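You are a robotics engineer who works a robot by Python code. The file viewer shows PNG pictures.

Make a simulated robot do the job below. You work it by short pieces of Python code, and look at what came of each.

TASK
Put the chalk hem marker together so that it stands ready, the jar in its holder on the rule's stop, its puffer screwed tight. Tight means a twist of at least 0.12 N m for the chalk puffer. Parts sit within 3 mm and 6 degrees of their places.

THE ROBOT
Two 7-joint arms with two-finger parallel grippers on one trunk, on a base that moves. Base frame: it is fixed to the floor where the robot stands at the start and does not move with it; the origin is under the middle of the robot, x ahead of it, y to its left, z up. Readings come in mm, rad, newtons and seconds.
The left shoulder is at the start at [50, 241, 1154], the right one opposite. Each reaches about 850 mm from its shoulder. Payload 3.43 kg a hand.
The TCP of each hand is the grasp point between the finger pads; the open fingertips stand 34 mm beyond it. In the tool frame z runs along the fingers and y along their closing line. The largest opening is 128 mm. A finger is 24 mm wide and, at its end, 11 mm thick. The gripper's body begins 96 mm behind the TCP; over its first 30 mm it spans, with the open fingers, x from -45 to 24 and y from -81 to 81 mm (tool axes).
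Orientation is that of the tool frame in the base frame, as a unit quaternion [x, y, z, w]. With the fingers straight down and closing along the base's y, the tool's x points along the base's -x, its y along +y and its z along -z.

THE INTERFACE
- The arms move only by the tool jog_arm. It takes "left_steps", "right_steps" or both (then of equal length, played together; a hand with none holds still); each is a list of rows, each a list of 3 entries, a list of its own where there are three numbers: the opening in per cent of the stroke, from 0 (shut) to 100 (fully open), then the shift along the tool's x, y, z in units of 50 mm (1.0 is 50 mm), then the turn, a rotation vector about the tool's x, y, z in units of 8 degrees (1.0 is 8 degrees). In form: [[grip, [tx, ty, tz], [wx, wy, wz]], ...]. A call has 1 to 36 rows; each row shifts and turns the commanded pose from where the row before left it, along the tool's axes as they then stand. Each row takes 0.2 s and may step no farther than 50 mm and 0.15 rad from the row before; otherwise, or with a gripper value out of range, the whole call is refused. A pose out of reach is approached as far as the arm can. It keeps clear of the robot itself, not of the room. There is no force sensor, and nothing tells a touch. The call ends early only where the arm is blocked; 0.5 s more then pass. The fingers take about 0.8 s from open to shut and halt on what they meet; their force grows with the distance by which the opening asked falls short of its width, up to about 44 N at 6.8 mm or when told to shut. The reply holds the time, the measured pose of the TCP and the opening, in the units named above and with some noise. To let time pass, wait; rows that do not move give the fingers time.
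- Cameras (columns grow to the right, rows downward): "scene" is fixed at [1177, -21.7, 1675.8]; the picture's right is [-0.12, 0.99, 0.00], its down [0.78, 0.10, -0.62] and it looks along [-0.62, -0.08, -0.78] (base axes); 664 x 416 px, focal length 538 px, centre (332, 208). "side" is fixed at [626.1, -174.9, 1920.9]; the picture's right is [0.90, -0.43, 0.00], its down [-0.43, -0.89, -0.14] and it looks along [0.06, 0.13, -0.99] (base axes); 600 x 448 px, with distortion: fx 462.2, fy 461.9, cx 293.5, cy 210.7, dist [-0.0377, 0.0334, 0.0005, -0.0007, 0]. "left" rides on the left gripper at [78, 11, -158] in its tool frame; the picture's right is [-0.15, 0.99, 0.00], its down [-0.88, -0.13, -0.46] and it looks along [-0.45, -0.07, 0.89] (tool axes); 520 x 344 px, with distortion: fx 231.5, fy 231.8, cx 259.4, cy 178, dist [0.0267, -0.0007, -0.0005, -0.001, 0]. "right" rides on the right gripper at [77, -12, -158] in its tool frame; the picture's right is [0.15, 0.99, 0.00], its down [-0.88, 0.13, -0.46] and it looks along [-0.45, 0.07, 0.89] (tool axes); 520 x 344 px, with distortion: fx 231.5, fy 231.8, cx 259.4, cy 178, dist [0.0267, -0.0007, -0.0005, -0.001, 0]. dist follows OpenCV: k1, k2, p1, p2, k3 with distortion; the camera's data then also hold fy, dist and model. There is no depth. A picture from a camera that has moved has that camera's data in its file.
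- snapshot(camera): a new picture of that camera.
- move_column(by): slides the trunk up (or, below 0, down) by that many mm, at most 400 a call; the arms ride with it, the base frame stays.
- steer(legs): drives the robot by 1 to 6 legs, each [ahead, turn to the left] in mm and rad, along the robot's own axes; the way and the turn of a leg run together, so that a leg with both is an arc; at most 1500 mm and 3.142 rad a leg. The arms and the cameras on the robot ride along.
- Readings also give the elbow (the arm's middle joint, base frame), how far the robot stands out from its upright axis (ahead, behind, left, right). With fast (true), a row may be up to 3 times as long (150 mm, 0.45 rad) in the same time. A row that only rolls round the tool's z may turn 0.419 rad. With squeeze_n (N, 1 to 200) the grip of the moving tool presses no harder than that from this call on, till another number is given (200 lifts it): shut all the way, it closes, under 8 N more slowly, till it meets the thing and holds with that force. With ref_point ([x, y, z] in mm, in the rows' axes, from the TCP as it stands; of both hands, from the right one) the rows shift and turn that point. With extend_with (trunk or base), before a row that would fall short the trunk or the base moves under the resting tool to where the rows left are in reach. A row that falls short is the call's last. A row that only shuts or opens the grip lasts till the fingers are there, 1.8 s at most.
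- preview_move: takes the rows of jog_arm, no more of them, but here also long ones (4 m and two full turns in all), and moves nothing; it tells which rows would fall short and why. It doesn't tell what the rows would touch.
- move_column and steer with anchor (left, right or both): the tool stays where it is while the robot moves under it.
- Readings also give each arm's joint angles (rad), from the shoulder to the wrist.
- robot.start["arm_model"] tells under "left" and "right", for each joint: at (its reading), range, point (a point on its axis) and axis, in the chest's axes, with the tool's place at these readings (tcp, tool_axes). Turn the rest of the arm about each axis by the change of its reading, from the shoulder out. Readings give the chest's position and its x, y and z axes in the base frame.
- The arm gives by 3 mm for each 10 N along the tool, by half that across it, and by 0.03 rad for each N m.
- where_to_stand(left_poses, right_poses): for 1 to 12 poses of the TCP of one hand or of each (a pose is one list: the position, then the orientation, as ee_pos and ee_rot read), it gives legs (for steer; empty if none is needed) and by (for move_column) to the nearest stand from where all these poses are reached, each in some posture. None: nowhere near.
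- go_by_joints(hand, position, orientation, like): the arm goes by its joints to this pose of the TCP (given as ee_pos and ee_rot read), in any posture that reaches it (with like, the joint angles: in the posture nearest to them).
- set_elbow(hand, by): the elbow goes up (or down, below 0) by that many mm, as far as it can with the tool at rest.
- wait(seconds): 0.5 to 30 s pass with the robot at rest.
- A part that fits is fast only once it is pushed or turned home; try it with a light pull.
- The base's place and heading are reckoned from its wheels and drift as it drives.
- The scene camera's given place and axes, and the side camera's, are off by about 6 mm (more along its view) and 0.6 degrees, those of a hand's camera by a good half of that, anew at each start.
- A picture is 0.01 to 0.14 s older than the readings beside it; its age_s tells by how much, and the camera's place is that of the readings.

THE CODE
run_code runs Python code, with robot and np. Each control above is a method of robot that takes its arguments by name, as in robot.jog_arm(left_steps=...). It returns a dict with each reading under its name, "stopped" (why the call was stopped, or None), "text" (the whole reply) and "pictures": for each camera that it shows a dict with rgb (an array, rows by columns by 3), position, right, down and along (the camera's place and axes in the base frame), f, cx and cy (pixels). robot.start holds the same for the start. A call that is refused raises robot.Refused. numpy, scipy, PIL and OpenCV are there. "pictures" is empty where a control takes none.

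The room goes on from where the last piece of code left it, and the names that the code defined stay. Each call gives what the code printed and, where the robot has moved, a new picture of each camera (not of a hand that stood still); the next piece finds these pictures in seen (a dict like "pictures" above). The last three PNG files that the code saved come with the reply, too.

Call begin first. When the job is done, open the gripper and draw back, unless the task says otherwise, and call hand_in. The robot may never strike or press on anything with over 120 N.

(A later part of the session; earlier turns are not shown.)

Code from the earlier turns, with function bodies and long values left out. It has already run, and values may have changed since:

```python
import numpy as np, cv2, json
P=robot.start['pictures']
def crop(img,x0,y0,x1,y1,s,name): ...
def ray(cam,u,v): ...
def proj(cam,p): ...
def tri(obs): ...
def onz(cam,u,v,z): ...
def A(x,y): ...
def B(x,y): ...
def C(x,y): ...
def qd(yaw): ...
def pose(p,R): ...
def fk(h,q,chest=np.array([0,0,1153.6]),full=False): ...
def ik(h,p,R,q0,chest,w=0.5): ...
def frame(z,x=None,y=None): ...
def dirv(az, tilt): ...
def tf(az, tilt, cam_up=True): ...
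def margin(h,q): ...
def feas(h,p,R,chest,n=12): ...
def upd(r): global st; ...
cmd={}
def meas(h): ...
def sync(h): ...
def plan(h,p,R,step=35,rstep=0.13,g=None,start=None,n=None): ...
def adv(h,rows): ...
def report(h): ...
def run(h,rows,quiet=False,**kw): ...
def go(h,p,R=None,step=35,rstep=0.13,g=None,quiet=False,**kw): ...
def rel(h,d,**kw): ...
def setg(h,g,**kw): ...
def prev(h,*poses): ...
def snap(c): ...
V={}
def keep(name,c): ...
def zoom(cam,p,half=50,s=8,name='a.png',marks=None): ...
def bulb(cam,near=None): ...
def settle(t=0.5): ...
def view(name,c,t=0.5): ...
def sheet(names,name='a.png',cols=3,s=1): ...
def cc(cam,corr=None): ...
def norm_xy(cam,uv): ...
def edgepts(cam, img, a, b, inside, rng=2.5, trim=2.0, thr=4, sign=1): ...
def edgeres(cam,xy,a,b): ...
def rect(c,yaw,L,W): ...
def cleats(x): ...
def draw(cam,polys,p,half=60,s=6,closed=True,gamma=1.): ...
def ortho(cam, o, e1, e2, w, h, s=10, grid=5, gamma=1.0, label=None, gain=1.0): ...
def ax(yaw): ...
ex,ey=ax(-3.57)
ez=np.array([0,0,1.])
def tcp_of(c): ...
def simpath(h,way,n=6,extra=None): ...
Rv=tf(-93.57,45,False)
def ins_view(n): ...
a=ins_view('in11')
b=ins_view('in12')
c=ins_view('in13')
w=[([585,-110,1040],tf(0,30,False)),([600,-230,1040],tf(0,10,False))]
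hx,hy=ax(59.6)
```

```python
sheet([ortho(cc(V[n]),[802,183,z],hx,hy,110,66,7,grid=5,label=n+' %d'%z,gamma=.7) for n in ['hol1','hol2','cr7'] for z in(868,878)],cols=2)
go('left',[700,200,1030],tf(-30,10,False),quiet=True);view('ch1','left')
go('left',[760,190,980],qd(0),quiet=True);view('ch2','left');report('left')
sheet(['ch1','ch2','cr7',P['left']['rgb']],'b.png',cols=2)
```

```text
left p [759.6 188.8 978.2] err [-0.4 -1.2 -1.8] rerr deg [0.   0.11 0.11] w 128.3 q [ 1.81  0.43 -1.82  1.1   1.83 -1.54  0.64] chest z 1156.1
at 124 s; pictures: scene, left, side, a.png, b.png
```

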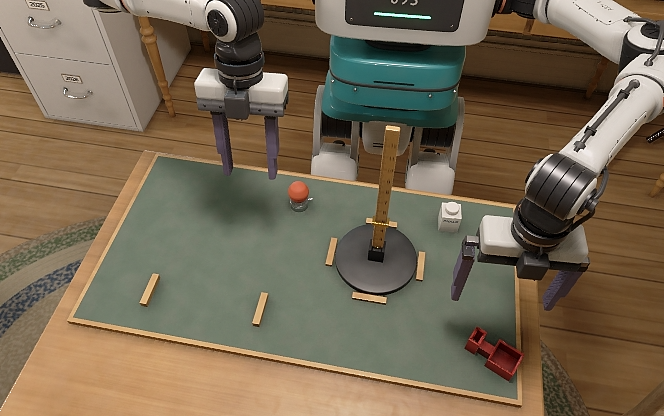

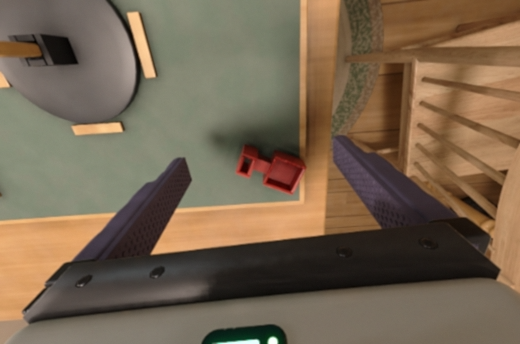

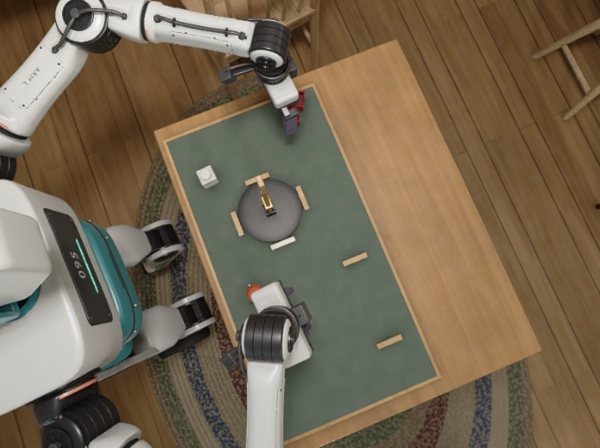

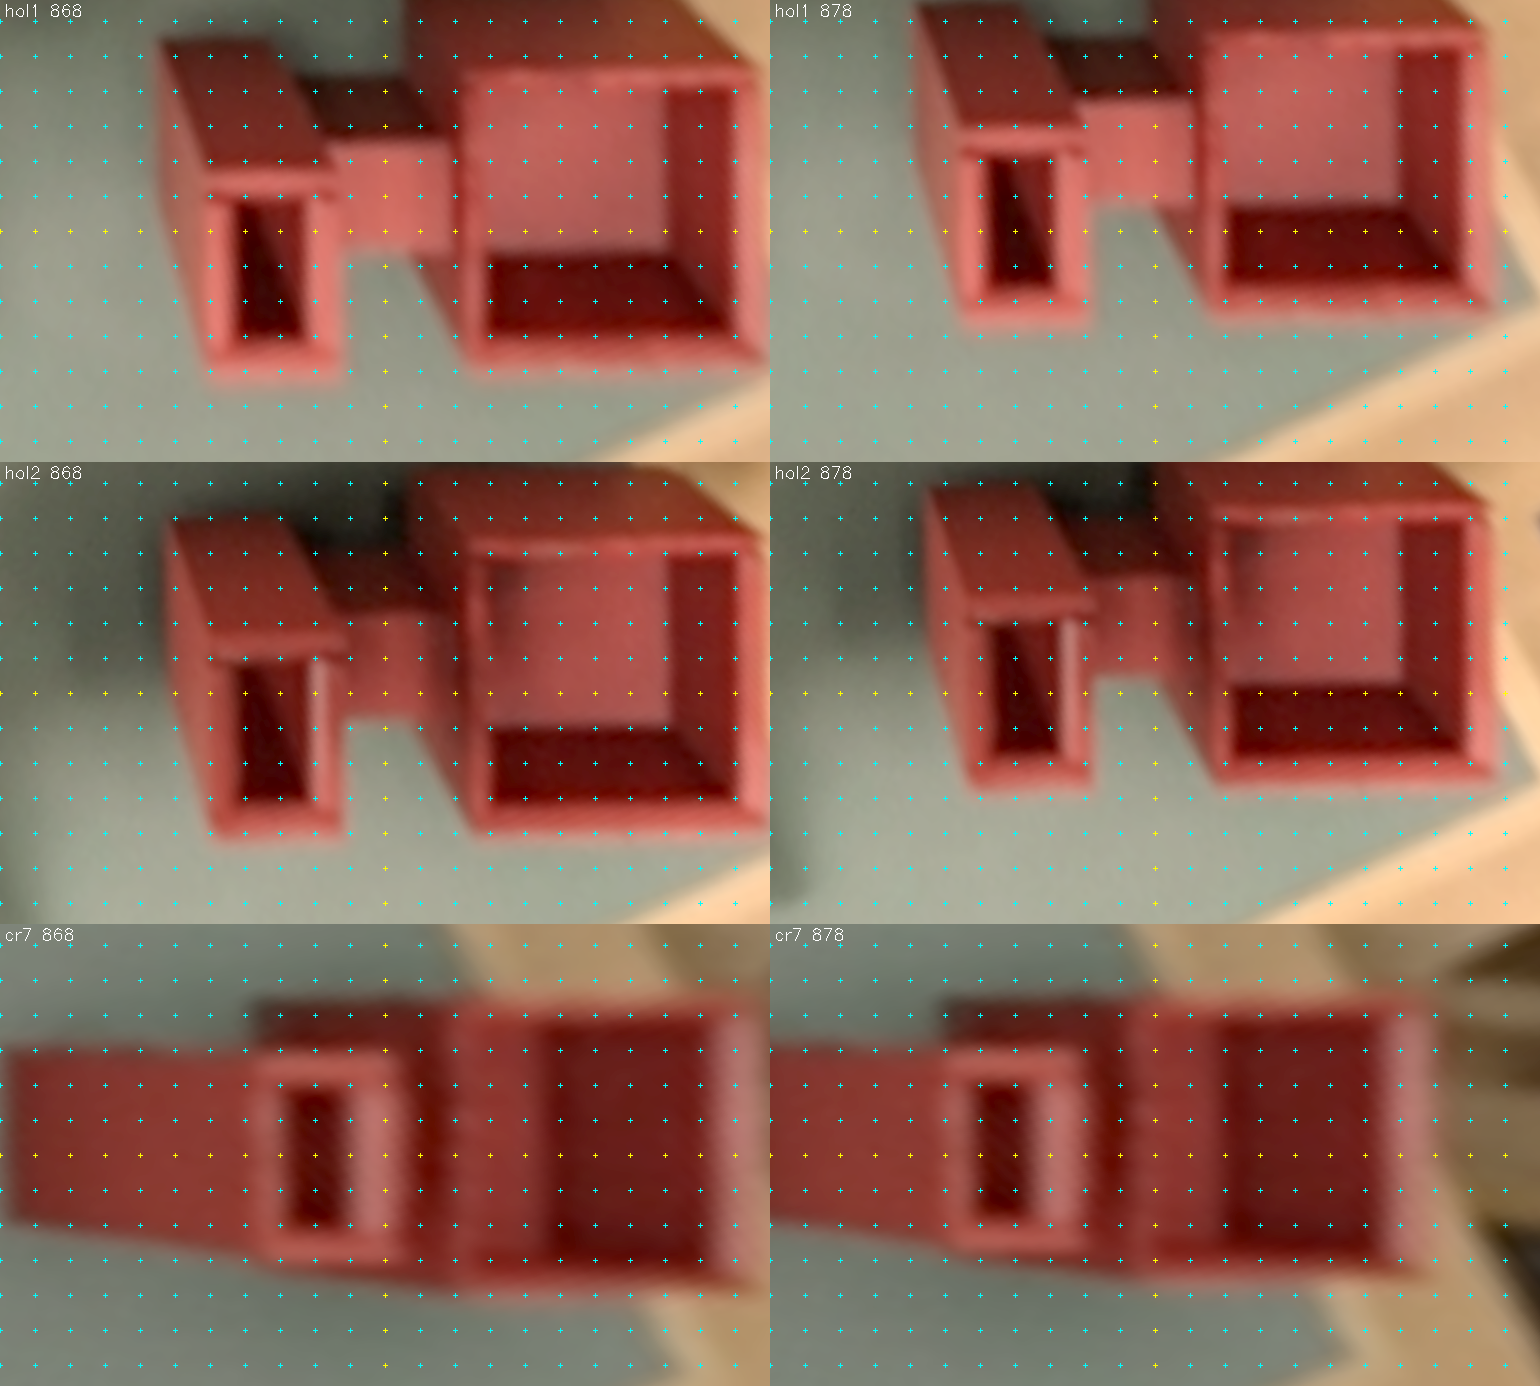

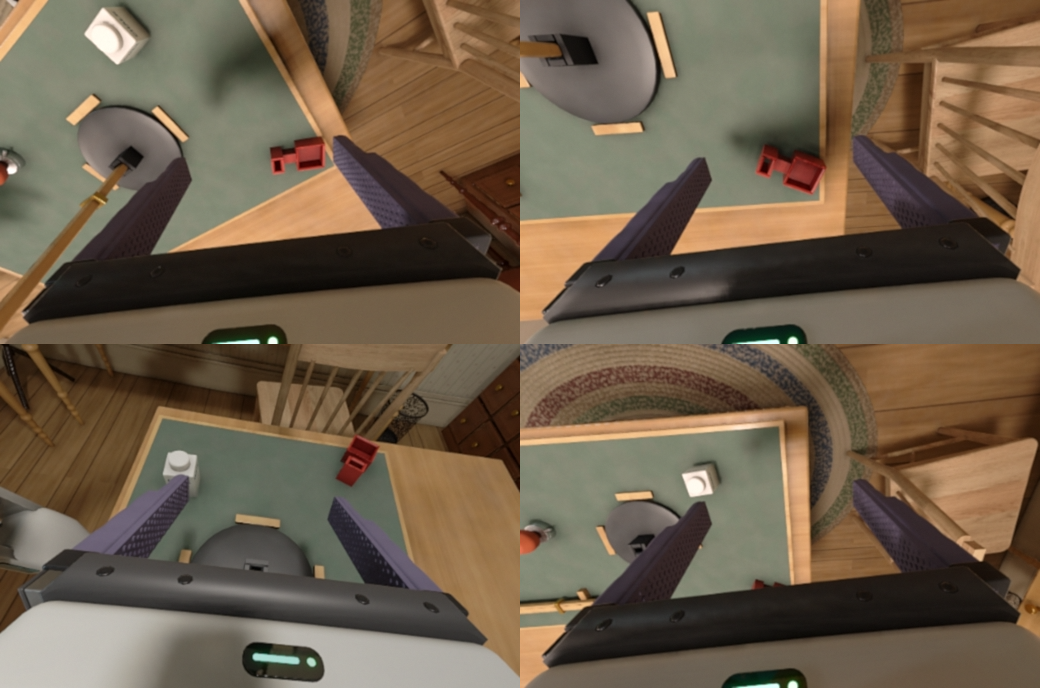

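```python
SL=np.array([792.9,167.5,0]);Rp=qd(-120.4)
prev('left',(SL+[0,0,950],Rp),(SL+[0,0,886],Rp),(SL+[0,0,930],Rp),([735,185,930],qd(-3.57)),([735,185,886],qd(-3.57)))
go('left',SL+[0,0,960],Rp,g=45,quiet=True)
go('left',SL+[0,0,925],Rp,step=15)
c=view('hp1','left');print(tcp_of(c)[0]-cmd['left'][0])
sheet([ortho(cc(c),SL+[0,0,z],hx,hy,140,70,6,grid=5,label='%d'%z,gamma=.7) for z in(867,878)],cols=2)
```

```text
every row is in reach
left p [792.7 166.6 923.5] err [-0.2 -0.9 -1.5] rerr deg [-0.01  0.26  0.24] w 57.6 q [ 1.63  0.28 -1.7   0.83  1.69 -1.53 -1.55] chest z 1152.4
[ 0.29 -1.08 -2.92]
at 129 s; pictures: scene, left, side, a.png
```

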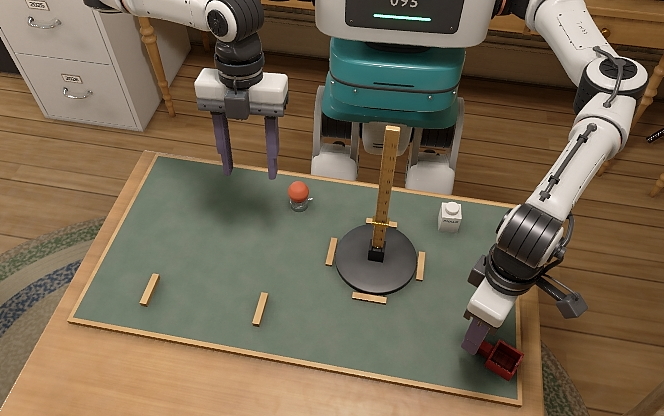

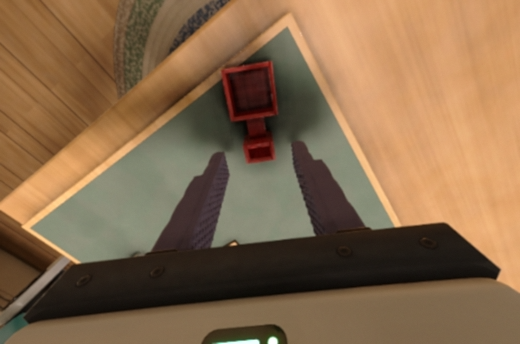

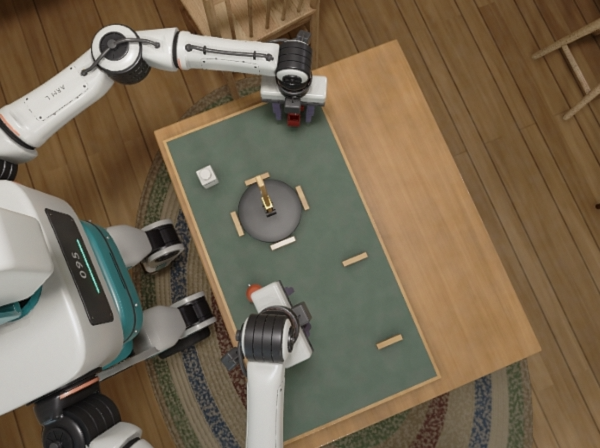

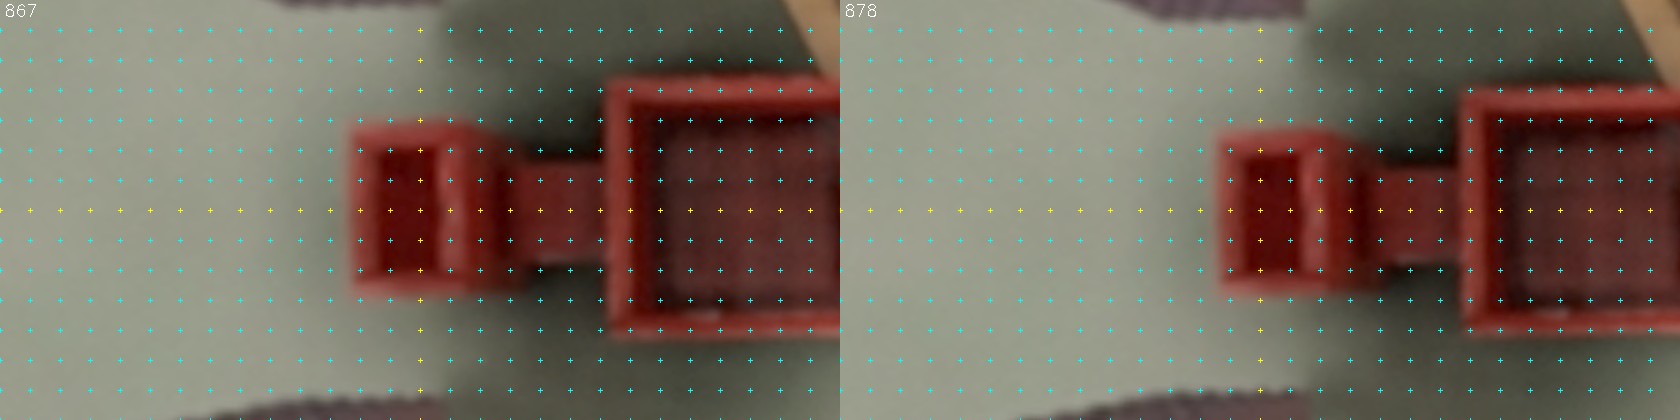

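```python
go('left',SL+1.5*hx+[0,0.7,888],Rp,step=12)
setg('left',0,squeeze_n=25)
c=view('hp2','left');z_pick=tcp_of(c)[0][2];print(tcp_of(c)[0])
rel('left',[0,0,40],step=12)
view('hp3','left')
go('left',[735,185,928],qd(-3.57),step=20,rstep=0.1)
c=view('hp4','left');print(tcp_of(c)[0])
sheet(['hp2','hp3','hp4'])
```

```text
left p [792.9 169.4 886.5] err [-0.8 -0.1 -1.5] rerr deg [-0.01  0.26  0.3 ] w 57.6 q [ 1.57  0.28 -1.7   0.82  1.66 -1.48 -1.56] chest z 1152.4
left p [792.8 169.3 886.4] err [-0.9 -0.2 -1.6] rerr deg [-0.01  0.26  0.3 ] w 27.3 q [ 1.57  0.28 -1.7   0.82  1.66 -1.48 -1.56] chest z 1152.4
[792.71 169.34 886.46]
left p [791.8 167.4 926.9] err [-1.9 -2.1 -1.1] rerr deg [-0.01  0.26  0.3 ] w 27.3 q [ 1.62  0.28 -1.66  0.83  1.66 -1.55 -1.55] chest z 1156.2
left p [733.7 183.9 927.6] err [-1.3 -1.1 -0.4] rerr deg [0.   0.11 0.36] w 27.3 q [ 1.71  0.51 -1.77  1.28  1.73 -1.48  0.69] chest z 1153.9
[735.17 184.83 926.23]
at 140 s; pictures: scene, left, side, a.png
```

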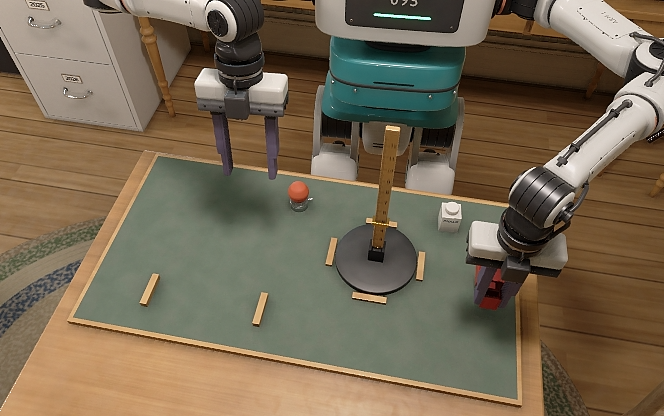

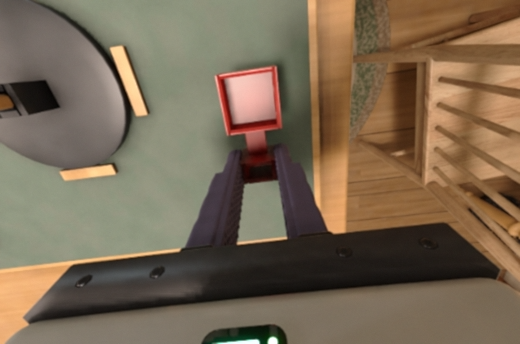

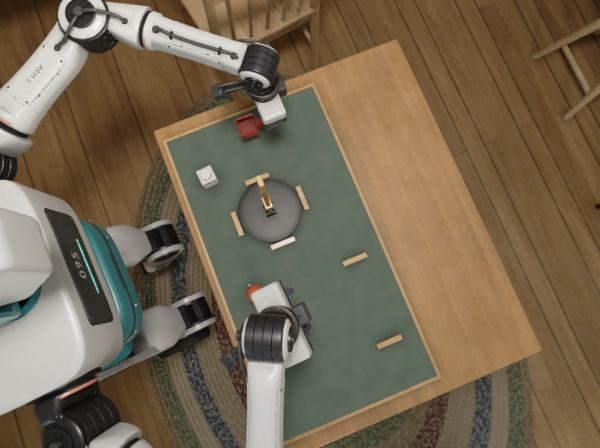

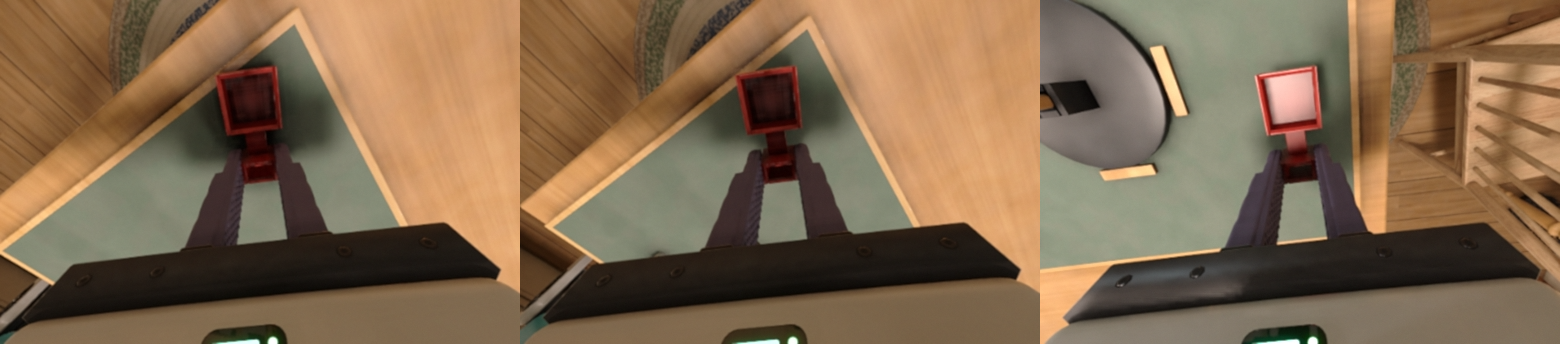

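```python
go('left',[735,172,900],step=12,quiet=True)
go('left',[735,172,887.3],step=4)
c=view('hp5','left');print(tcp_of(c)[0])
setg('left',30,quiet=True);setg('left',50,quiet=True)
rel('left',[0,0,50],step=15,quiet=True)
view('hp6','left')
for T in(30,40,50):
  for cz in(1154,1225):
    for z in(1225,1100,1003):
        q,e=ik('left',np.array([584,-1,z]),tf(-3.57,T,False),np.array([1.9,0.3,-1.6,2.0,1.2,-1.7,1.6]),np.array([173,-1,cz]),w=0.3);pts=fk('left',q,np.array([173,-1,cz]),True)[2]
        print(T,cz,z,round(e,1),q.round(2),pts[3].round(),pts[5].round())
```

```text
left p [733.9 171.2 886.6] err [-1.1 -0.8 -0.7] rerr deg [-0.11  0.    0.13] w 27.3 q [ 1.66  0.47 -1.82  1.26  1.71 -1.4   0.7 ] chest z 1151.5
[735.7  172.69 885.76]
30 1154 1225 0.0 [ 2.13  0.21 -1.24  1.69  1.65 -1.88  1.44] [ 480.  287. 1322.] [ 466.    6. 1429.]
30 1154 1100 0.0 [ 1.94  0.26 -1.39  1.98  1.48 -1.72  1.64] [ 506.  302. 1266.] [ 466.    6. 1304.]
30 1154 1003 0.0 [ 1.78  0.26 -1.56  2.09  1.26 -1.62  1.75] [ 521.  302. 1217.] [ 466.    6. 1207.]
30 1225 1225 0.0 [ 2.02  0.25 -1.32  1.87  1.57 -1.79  1.56] [ 496.  298. 1362.] [ 466.    6. 1429.]
30 1225 1100 0.0 [ 1.82  0.27 -1.52  2.07  1.33 -1.65  1.73] [ 517.  303. 1302.] [ 466.    6. 1304.]
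30 1225 1003 0.0 [ 1.65  0.25 -1.7   2.1   1.07 -1.56  1.82] [ 527.  298. 1247.] [ 466.    6. 1207.]
40 1154 1225 0.0 [ 2.15  0.24 -1.26  1.84  1.53 -1.83  1.53] [ 475.  295. 1327.] [ 433.    8. 1406.]
40 1154 1100 0.0 [ 1.96  0.26 -1.44  2.1   1.33 -1.73  1.75] [ 504.  300. 1271.] [ 433.    8. 1281.]
40 1154 1003 0.0 [ 1.78  0.24 -1.62  2.19  1.07 -1.67  1.89] [ 523.  293. 1217.] [ 433.    8. 1184.]
40 1225 1225 0.0 [ 2.04  0.26 -1.35  2.01  1.43 -1.77  1.66] [ 492.  301. 1368.] [ 433.    8. 1406.]
40 1225 1100 0.0 [ 1.83  0.24 -1.57  2.18  1.15 -1.68  1.86] [ 518.  296. 1304.] [ 433.    8. 1281.]
40 1225 1003 0.0 [ 1.64  0.21 -1.77  2.19  0.86 -1.63  1.96] [ 530.  287. 1242.] [ 433.    8. 1184.]
50 1154 1225 0.0 [ 2.17  0.25 -1.3   1.98  1.4  -1.81  1.63] [ 472.  299. 1330.] [ 404.   10. 1377.]
50 1154 1100 0.0 [ 1.96  0.23 -1.49  2.22  1.15 -1.77  1.87] [ 505.  292. 1273.] [ 404.   10. 1252.]
50 1154 1003 0.0 [ 1.77  0.19 -1.71  2.28  0.87 -1.76  2.01] [ 526.  279. 1212.] [ 404.   10. 1155.]
50 1225 1225 0.0 [ 2.06  0.25 -1.4   2.13  1.28 -1.78  1.77] [ 491.  298. 1371.] [ 404.   10. 1377.]
50 1225 1100 0.0 [ 1.82  0.2  -1.64  2.27  0.95 -1.76  1.98] [ 521.  283. 1301.] [ 404.   10. 1252.]
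50 1225 1003 0.0 [ 1.62  0.16 -1.87  2.24  0.66 -1.74  2.07] [ 532.  270. 1235.] [ 404.   10. 1155.]
at 145 s; pictures: scene, left, side
```

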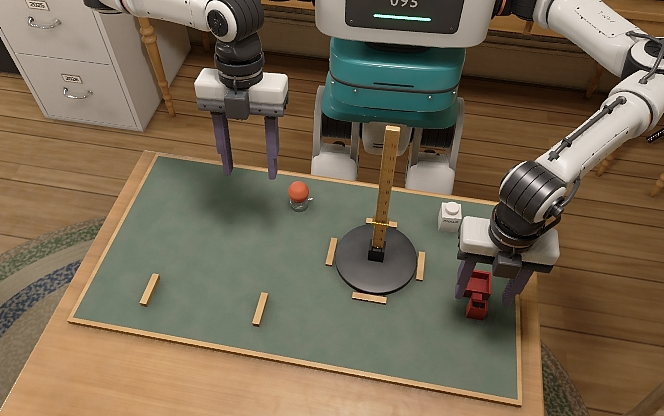

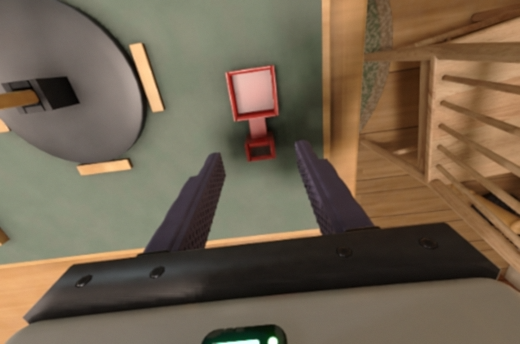

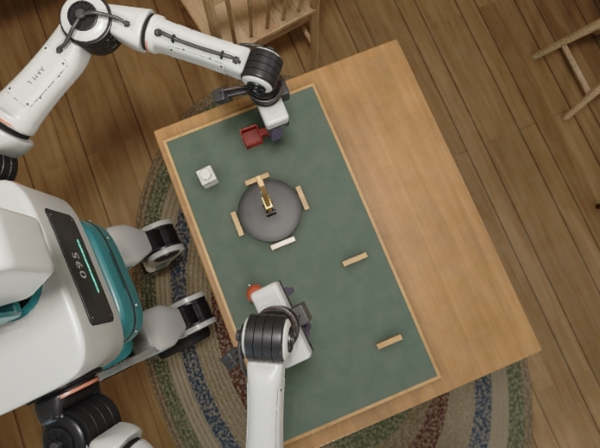

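```python
Rh=tf(-3.57,35,False)
CUP=np.array([735.5,172.5,0])-50.5*ex
go('left',CUP-12*ex+[0,0,930],Rh,g=55,step=20,rstep=.1)
c=view('hp7','left');print(tcp_of(c)[0]-cmd['left'][0])
sheet([ortho(cc(V[n]),CUP+25*ex+[0,0,z],ex,ey,110,66,8,grid=5,label=n+' %d'%z,gamma=.8) for n in('hp6','hp7') for z in(867,877)],cols=2)
```

```text
left p [672.9 175.6 928.5] err [-0.2 -0.8 -1.5] rerr deg [-0.35 -0.05  0.1 ] w 70.5 q [ 1.78  0.86 -1.91  2.17  0.96 -1.19  1.43] chest z 1151.0
[ 0.6   1.73 -0.83]
at 148 s; pictures: scene, left, side, a.png
```

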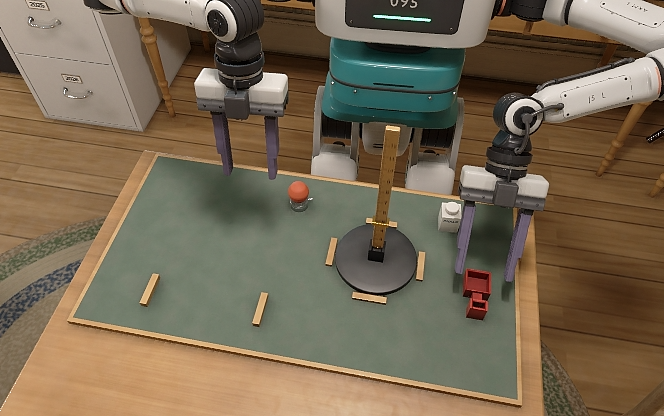

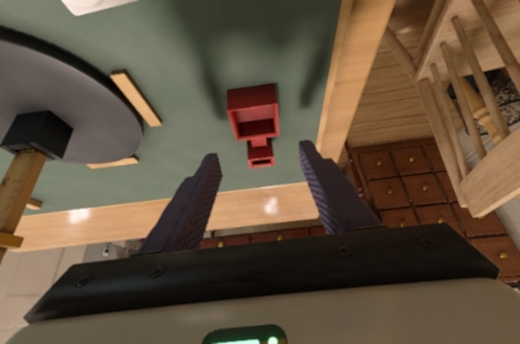

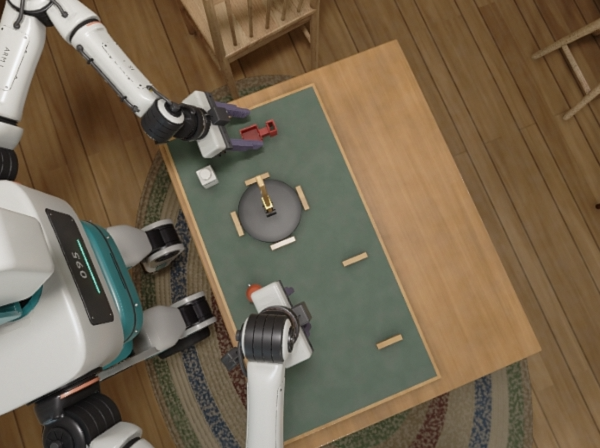

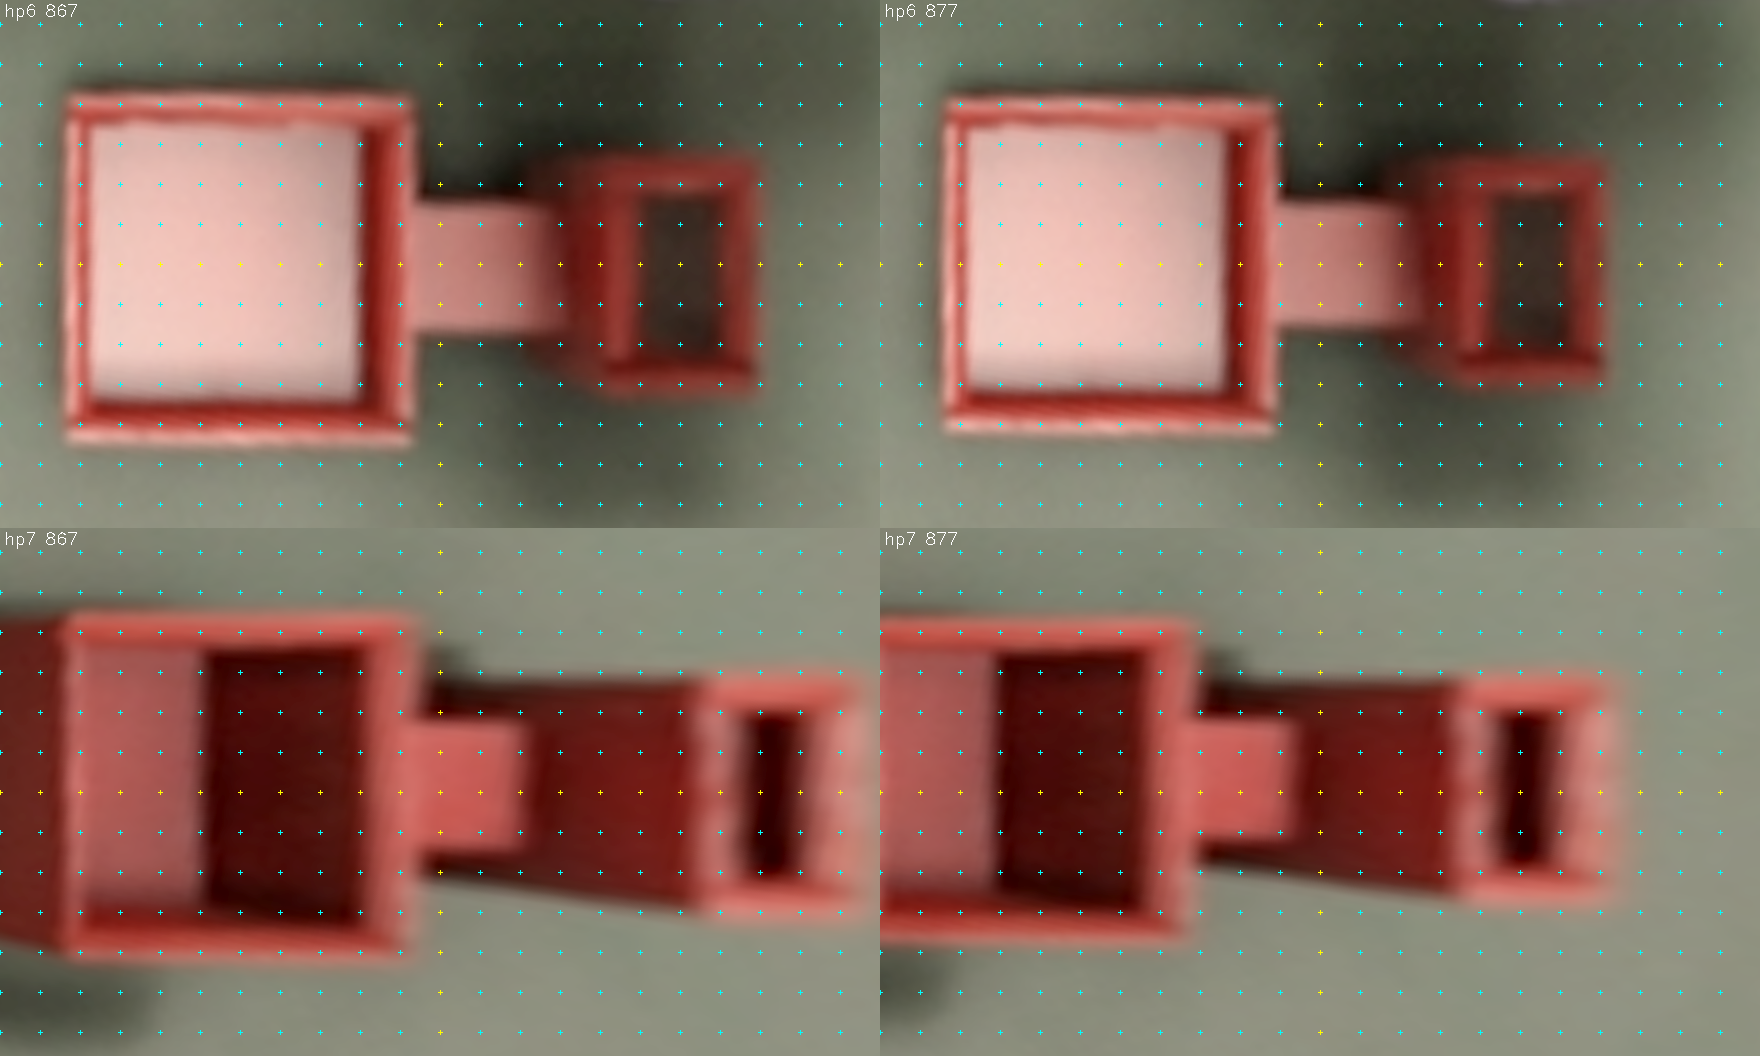

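```python
go('left',CUP-12.3*ex+[0,-0.5,880],Rh,step=10)
view('hp8','left')
setg('left',0,squeeze_n=200)
c=view('hp9','left');pt,Rt=tcp_of(c);print(pt-cmd['left'][0],np.degrees((Rt*Rh.inv()).as_rotvec()))
rel('left',[0,0,40],step=10)
view('hp10','left')
sheet([ortho(cc(V[n]),CUP+25*ex+[0,0,z],ex,ey,110,66,8,grid=5,label=n+' %d'%z,gamma=.8) for n in('hp8','hp9') for z in(867,877.5)],cols=2)
sheet([V[n]['rgb'][40:240,160:360] for n in('hp8','hp9','hp10')],'b.png',s=3)
```

```text
left p [672.4 175.3 879.5] err [-0.4 -0.6 -0.5] rerr deg [-0.16 -0.05  0.27] w 70.5 q [ 1.66  0.83 -1.95  2.14  0.81 -1.15  1.49] chest z 1151.1
left p [672.7 175.6 879.8] err [-0.1 -0.3 -0.2] rerr deg [-0.34  0.1   0.1 ] w 42.1 q [ 1.66  0.83 -1.95  2.14  0.81 -1.14  1.49] chest z 1151.1
[-0.58 -0.09 -2.16] [-0.24  0.17  0.18]
left p [672.6 175.3 918.1] err [-0.2 -0.6 -1.9] rerr deg [-0.34  0.1   0.1 ] w 42.1 q [ 1.74  0.85 -1.91  2.16  0.92 -1.18  1.44] chest z 1155.5
at 153 s; pictures: scene, left, side, a.png, b.png
```

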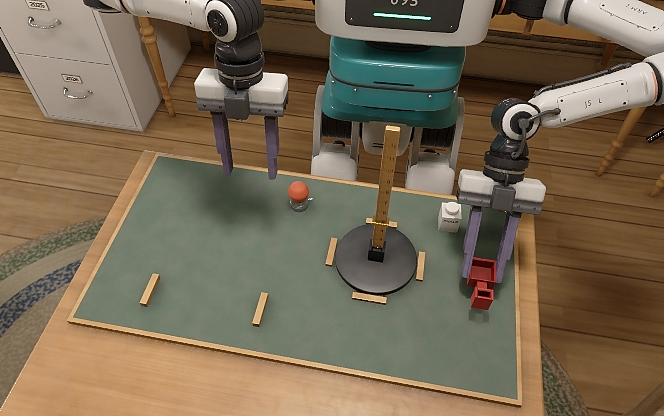

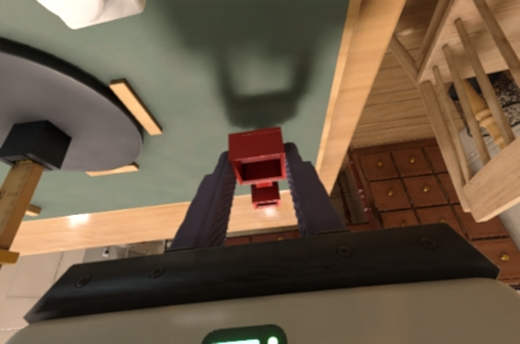

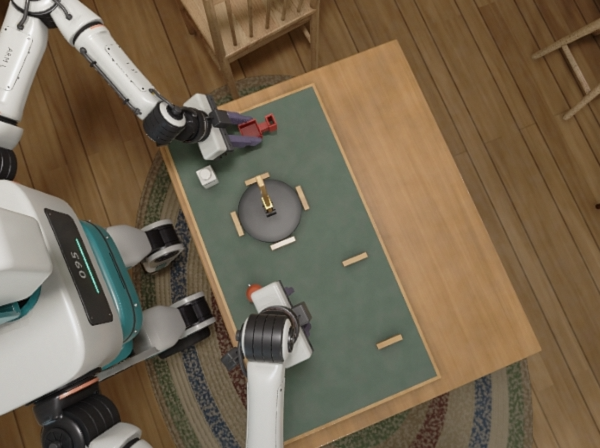

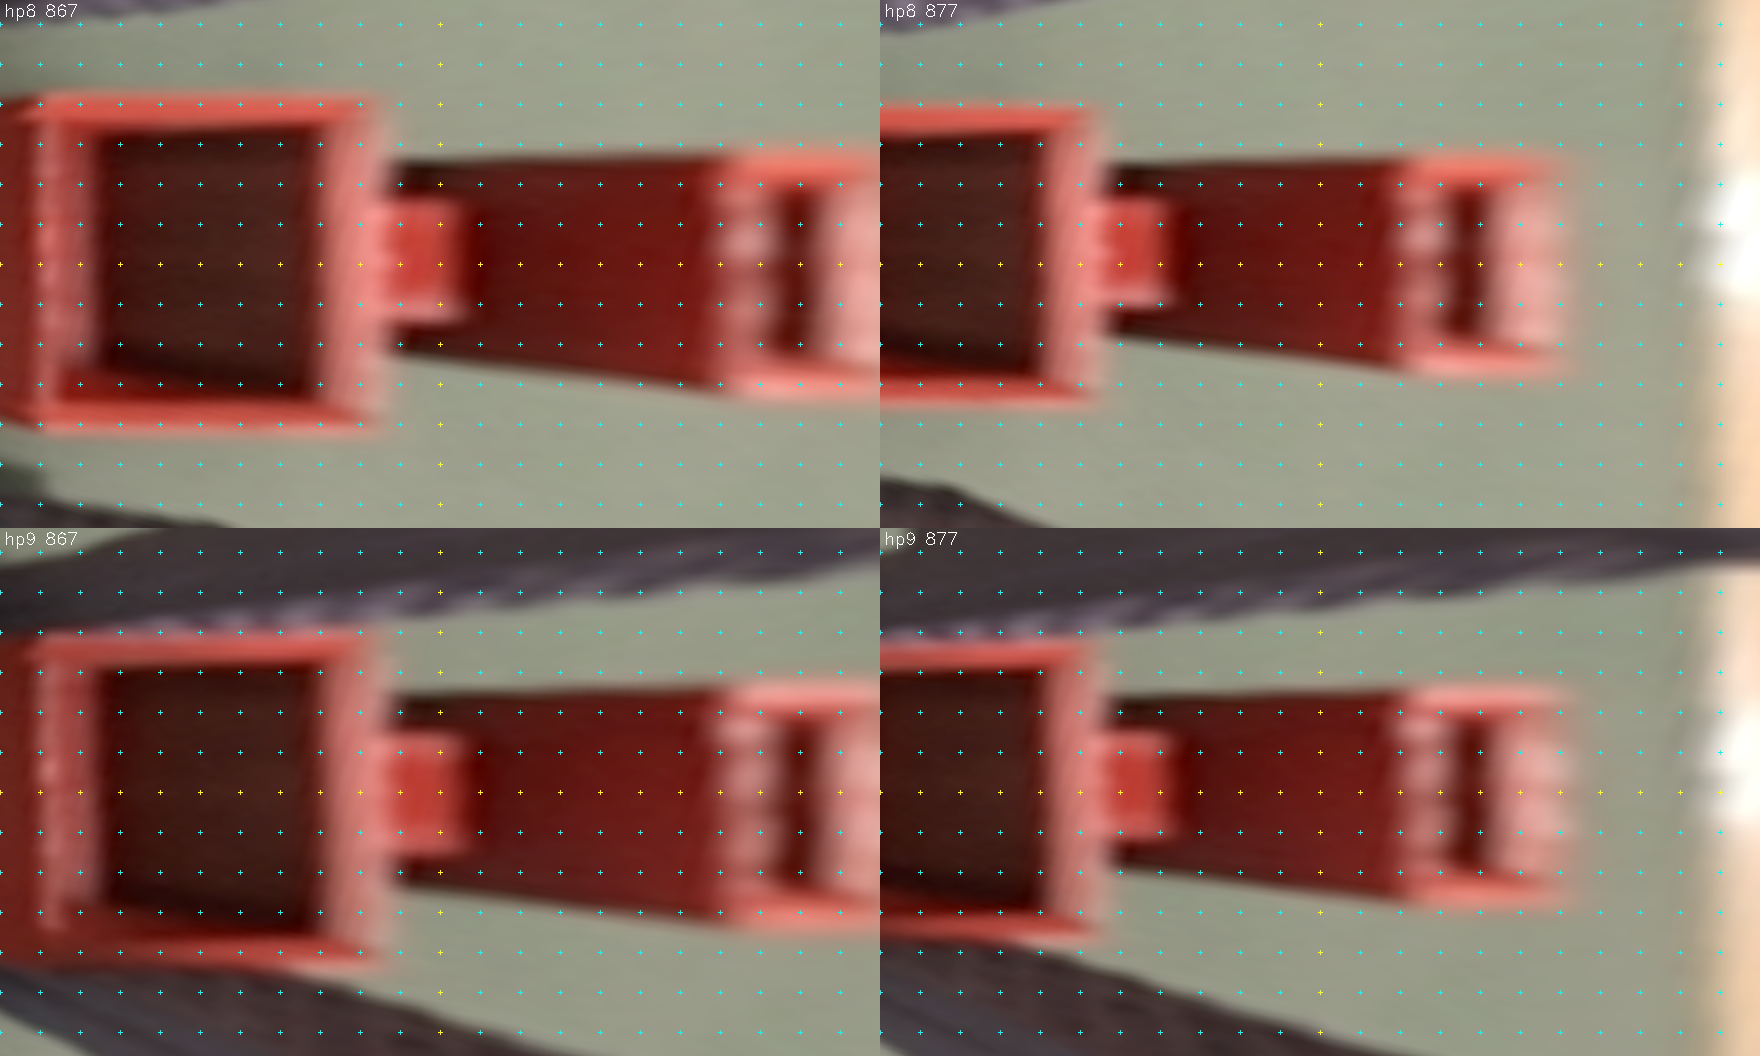

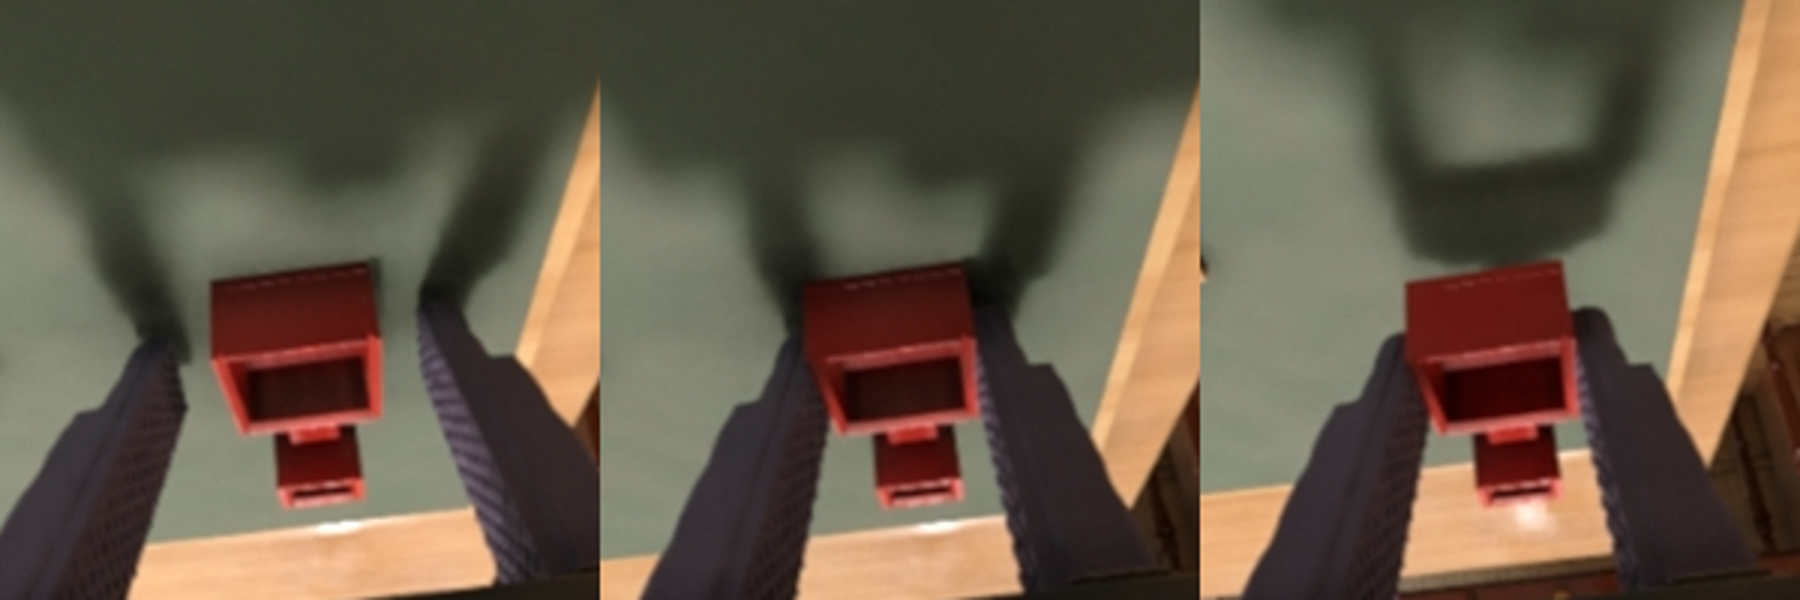

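```python
Rs=tf(86.43,90,True)
wr=[([640,-220,1090],tf(86.43,45,True)),([665,-80,1105],Rs)]
wl=[([640,170,1100],Rh),([600,120,1255],Rh),([583.5,-1,1255],Rh)]
simpath('right',wr,3);prev('right',*wr);prev('left',*wl)
```

```text
[ 613. -227. 1057.] 0.0 [ 1.86  0.96 -1.53  1.77 -1.19  1.65 -1.75] elb [ 409. -483. 1213.] wr [ 617. -279. 1287.] 
[ 627. -223. 1073.] 0.0 [ 1.83  1.02 -1.53  1.63 -0.97  1.55 -1.4 ] elb [ 397. -495. 1202.] wr [ 642. -339. 1279.] 
[ 640. -220. 1090.] 0.0 [ 1.79  1.14 -1.54  1.65 -0.81  1.34 -0.99] elb [ 366. -515. 1189.] wr [ 630. -387. 1257.] 
[ 648. -173. 1095.] 0.0 [ 1.65  1.13 -1.5   1.67 -0.62  1.14 -1.11] elb [ 371. -514. 1169.] wr [ 636. -377. 1213.] 
[ 657. -127. 1100.] 0.0 [ 1.47  1.09 -1.42  1.69 -0.41  0.96 -1.3 ] elb [ 384. -507. 1142.] wr [ 642. -354. 1161.] 
[ 665.  -80. 1105.] 0.0 [ 1.24  0.98 -1.29  1.68 -0.2   0.83 -1.53] elb [ 404. -488. 1100.] wr [ 650. -316. 1105.] 
every row is in reach
every row is in reach
at 153 s; pictures: scene, side
```

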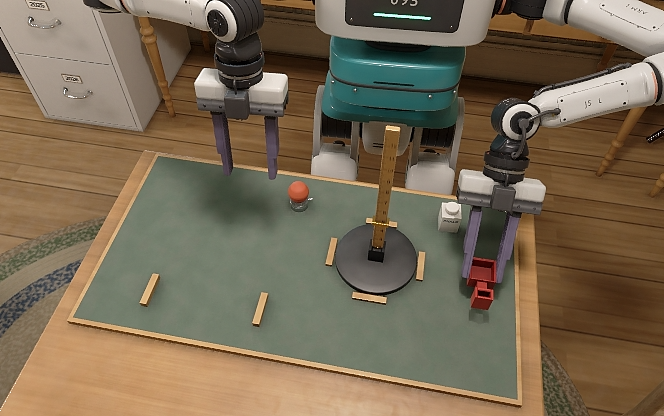

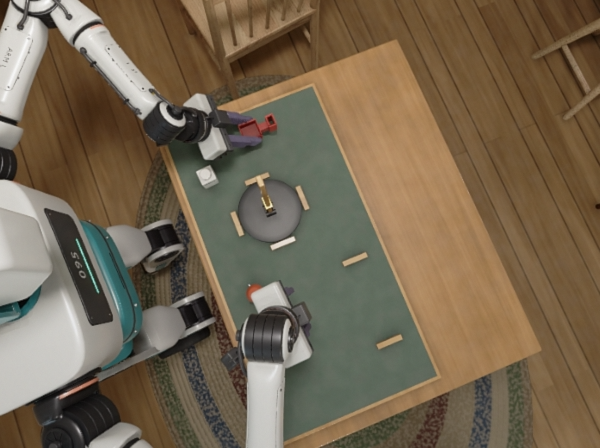

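```python
Rs=tf(86.43,100,True)
go('right',*wr[0],g=5,quiet=True);go('right',[662,-75,1130],Rs,step=25,rstep=.1)
for p,R in wl: go('left',p,R,step=30)
view('h1r','right');view('h1l','left');view('h1s','scene',0)
print(tcp_of(V['h1l'])[0]-cmd['left'][0])
TOP=np.array([647.2,-4.7,1173.])
sheet([ortho(cc(V['h1r']),TOP-9.5*ey-15*ex,ex,ez,140,160,6,grid=5,gamma=.8),ortho(cc(V['h1l']),TOP-4*ex-[0,0,40],-ey,ez,140,160,6,grid=5,gamma=.8)],cols=2)
```

```text
right p [ 665.1  -76.1 1129.4] err [ 3.1 -1.1 -0.6] rerr deg [ 0.27 -0.09 -0.06] w 5.6 q [ 1.16  0.94 -1.22  1.68 -0.02  0.83 -1.69] chest z 1153.8
left p [ 638.6  170.7 1097.6] err [-1.4  0.7 -2.4] rerr deg [-0.34  0.21  0.1 ] w 42.1 q [ 2.1   0.87 -1.65  2.18  1.45 -1.45  1.27] chest z 1155.4
left p [ 599.1  119.1 1255.4] err [-0.9 -0.9  0.4] rerr deg [-0.27  0.2   0.24] w 42.1 q [ 2.37  0.62 -1.47  1.86  1.8  -1.69  1.22] chest z 1153.6
left p [ 585.    -3.7 1253.8] err [ 1.5 -2.7 -1.2] rerr deg [-0.24 -0.05  0.13] w 42.1 q [ 2.4   0.25 -1.47  1.67  1.8  -1.66  1.4 ] chest z 1154.8
[ 2.65 -1.34 -2.04]
at 165 s; pictures: scene, right, left, side, a.png
```

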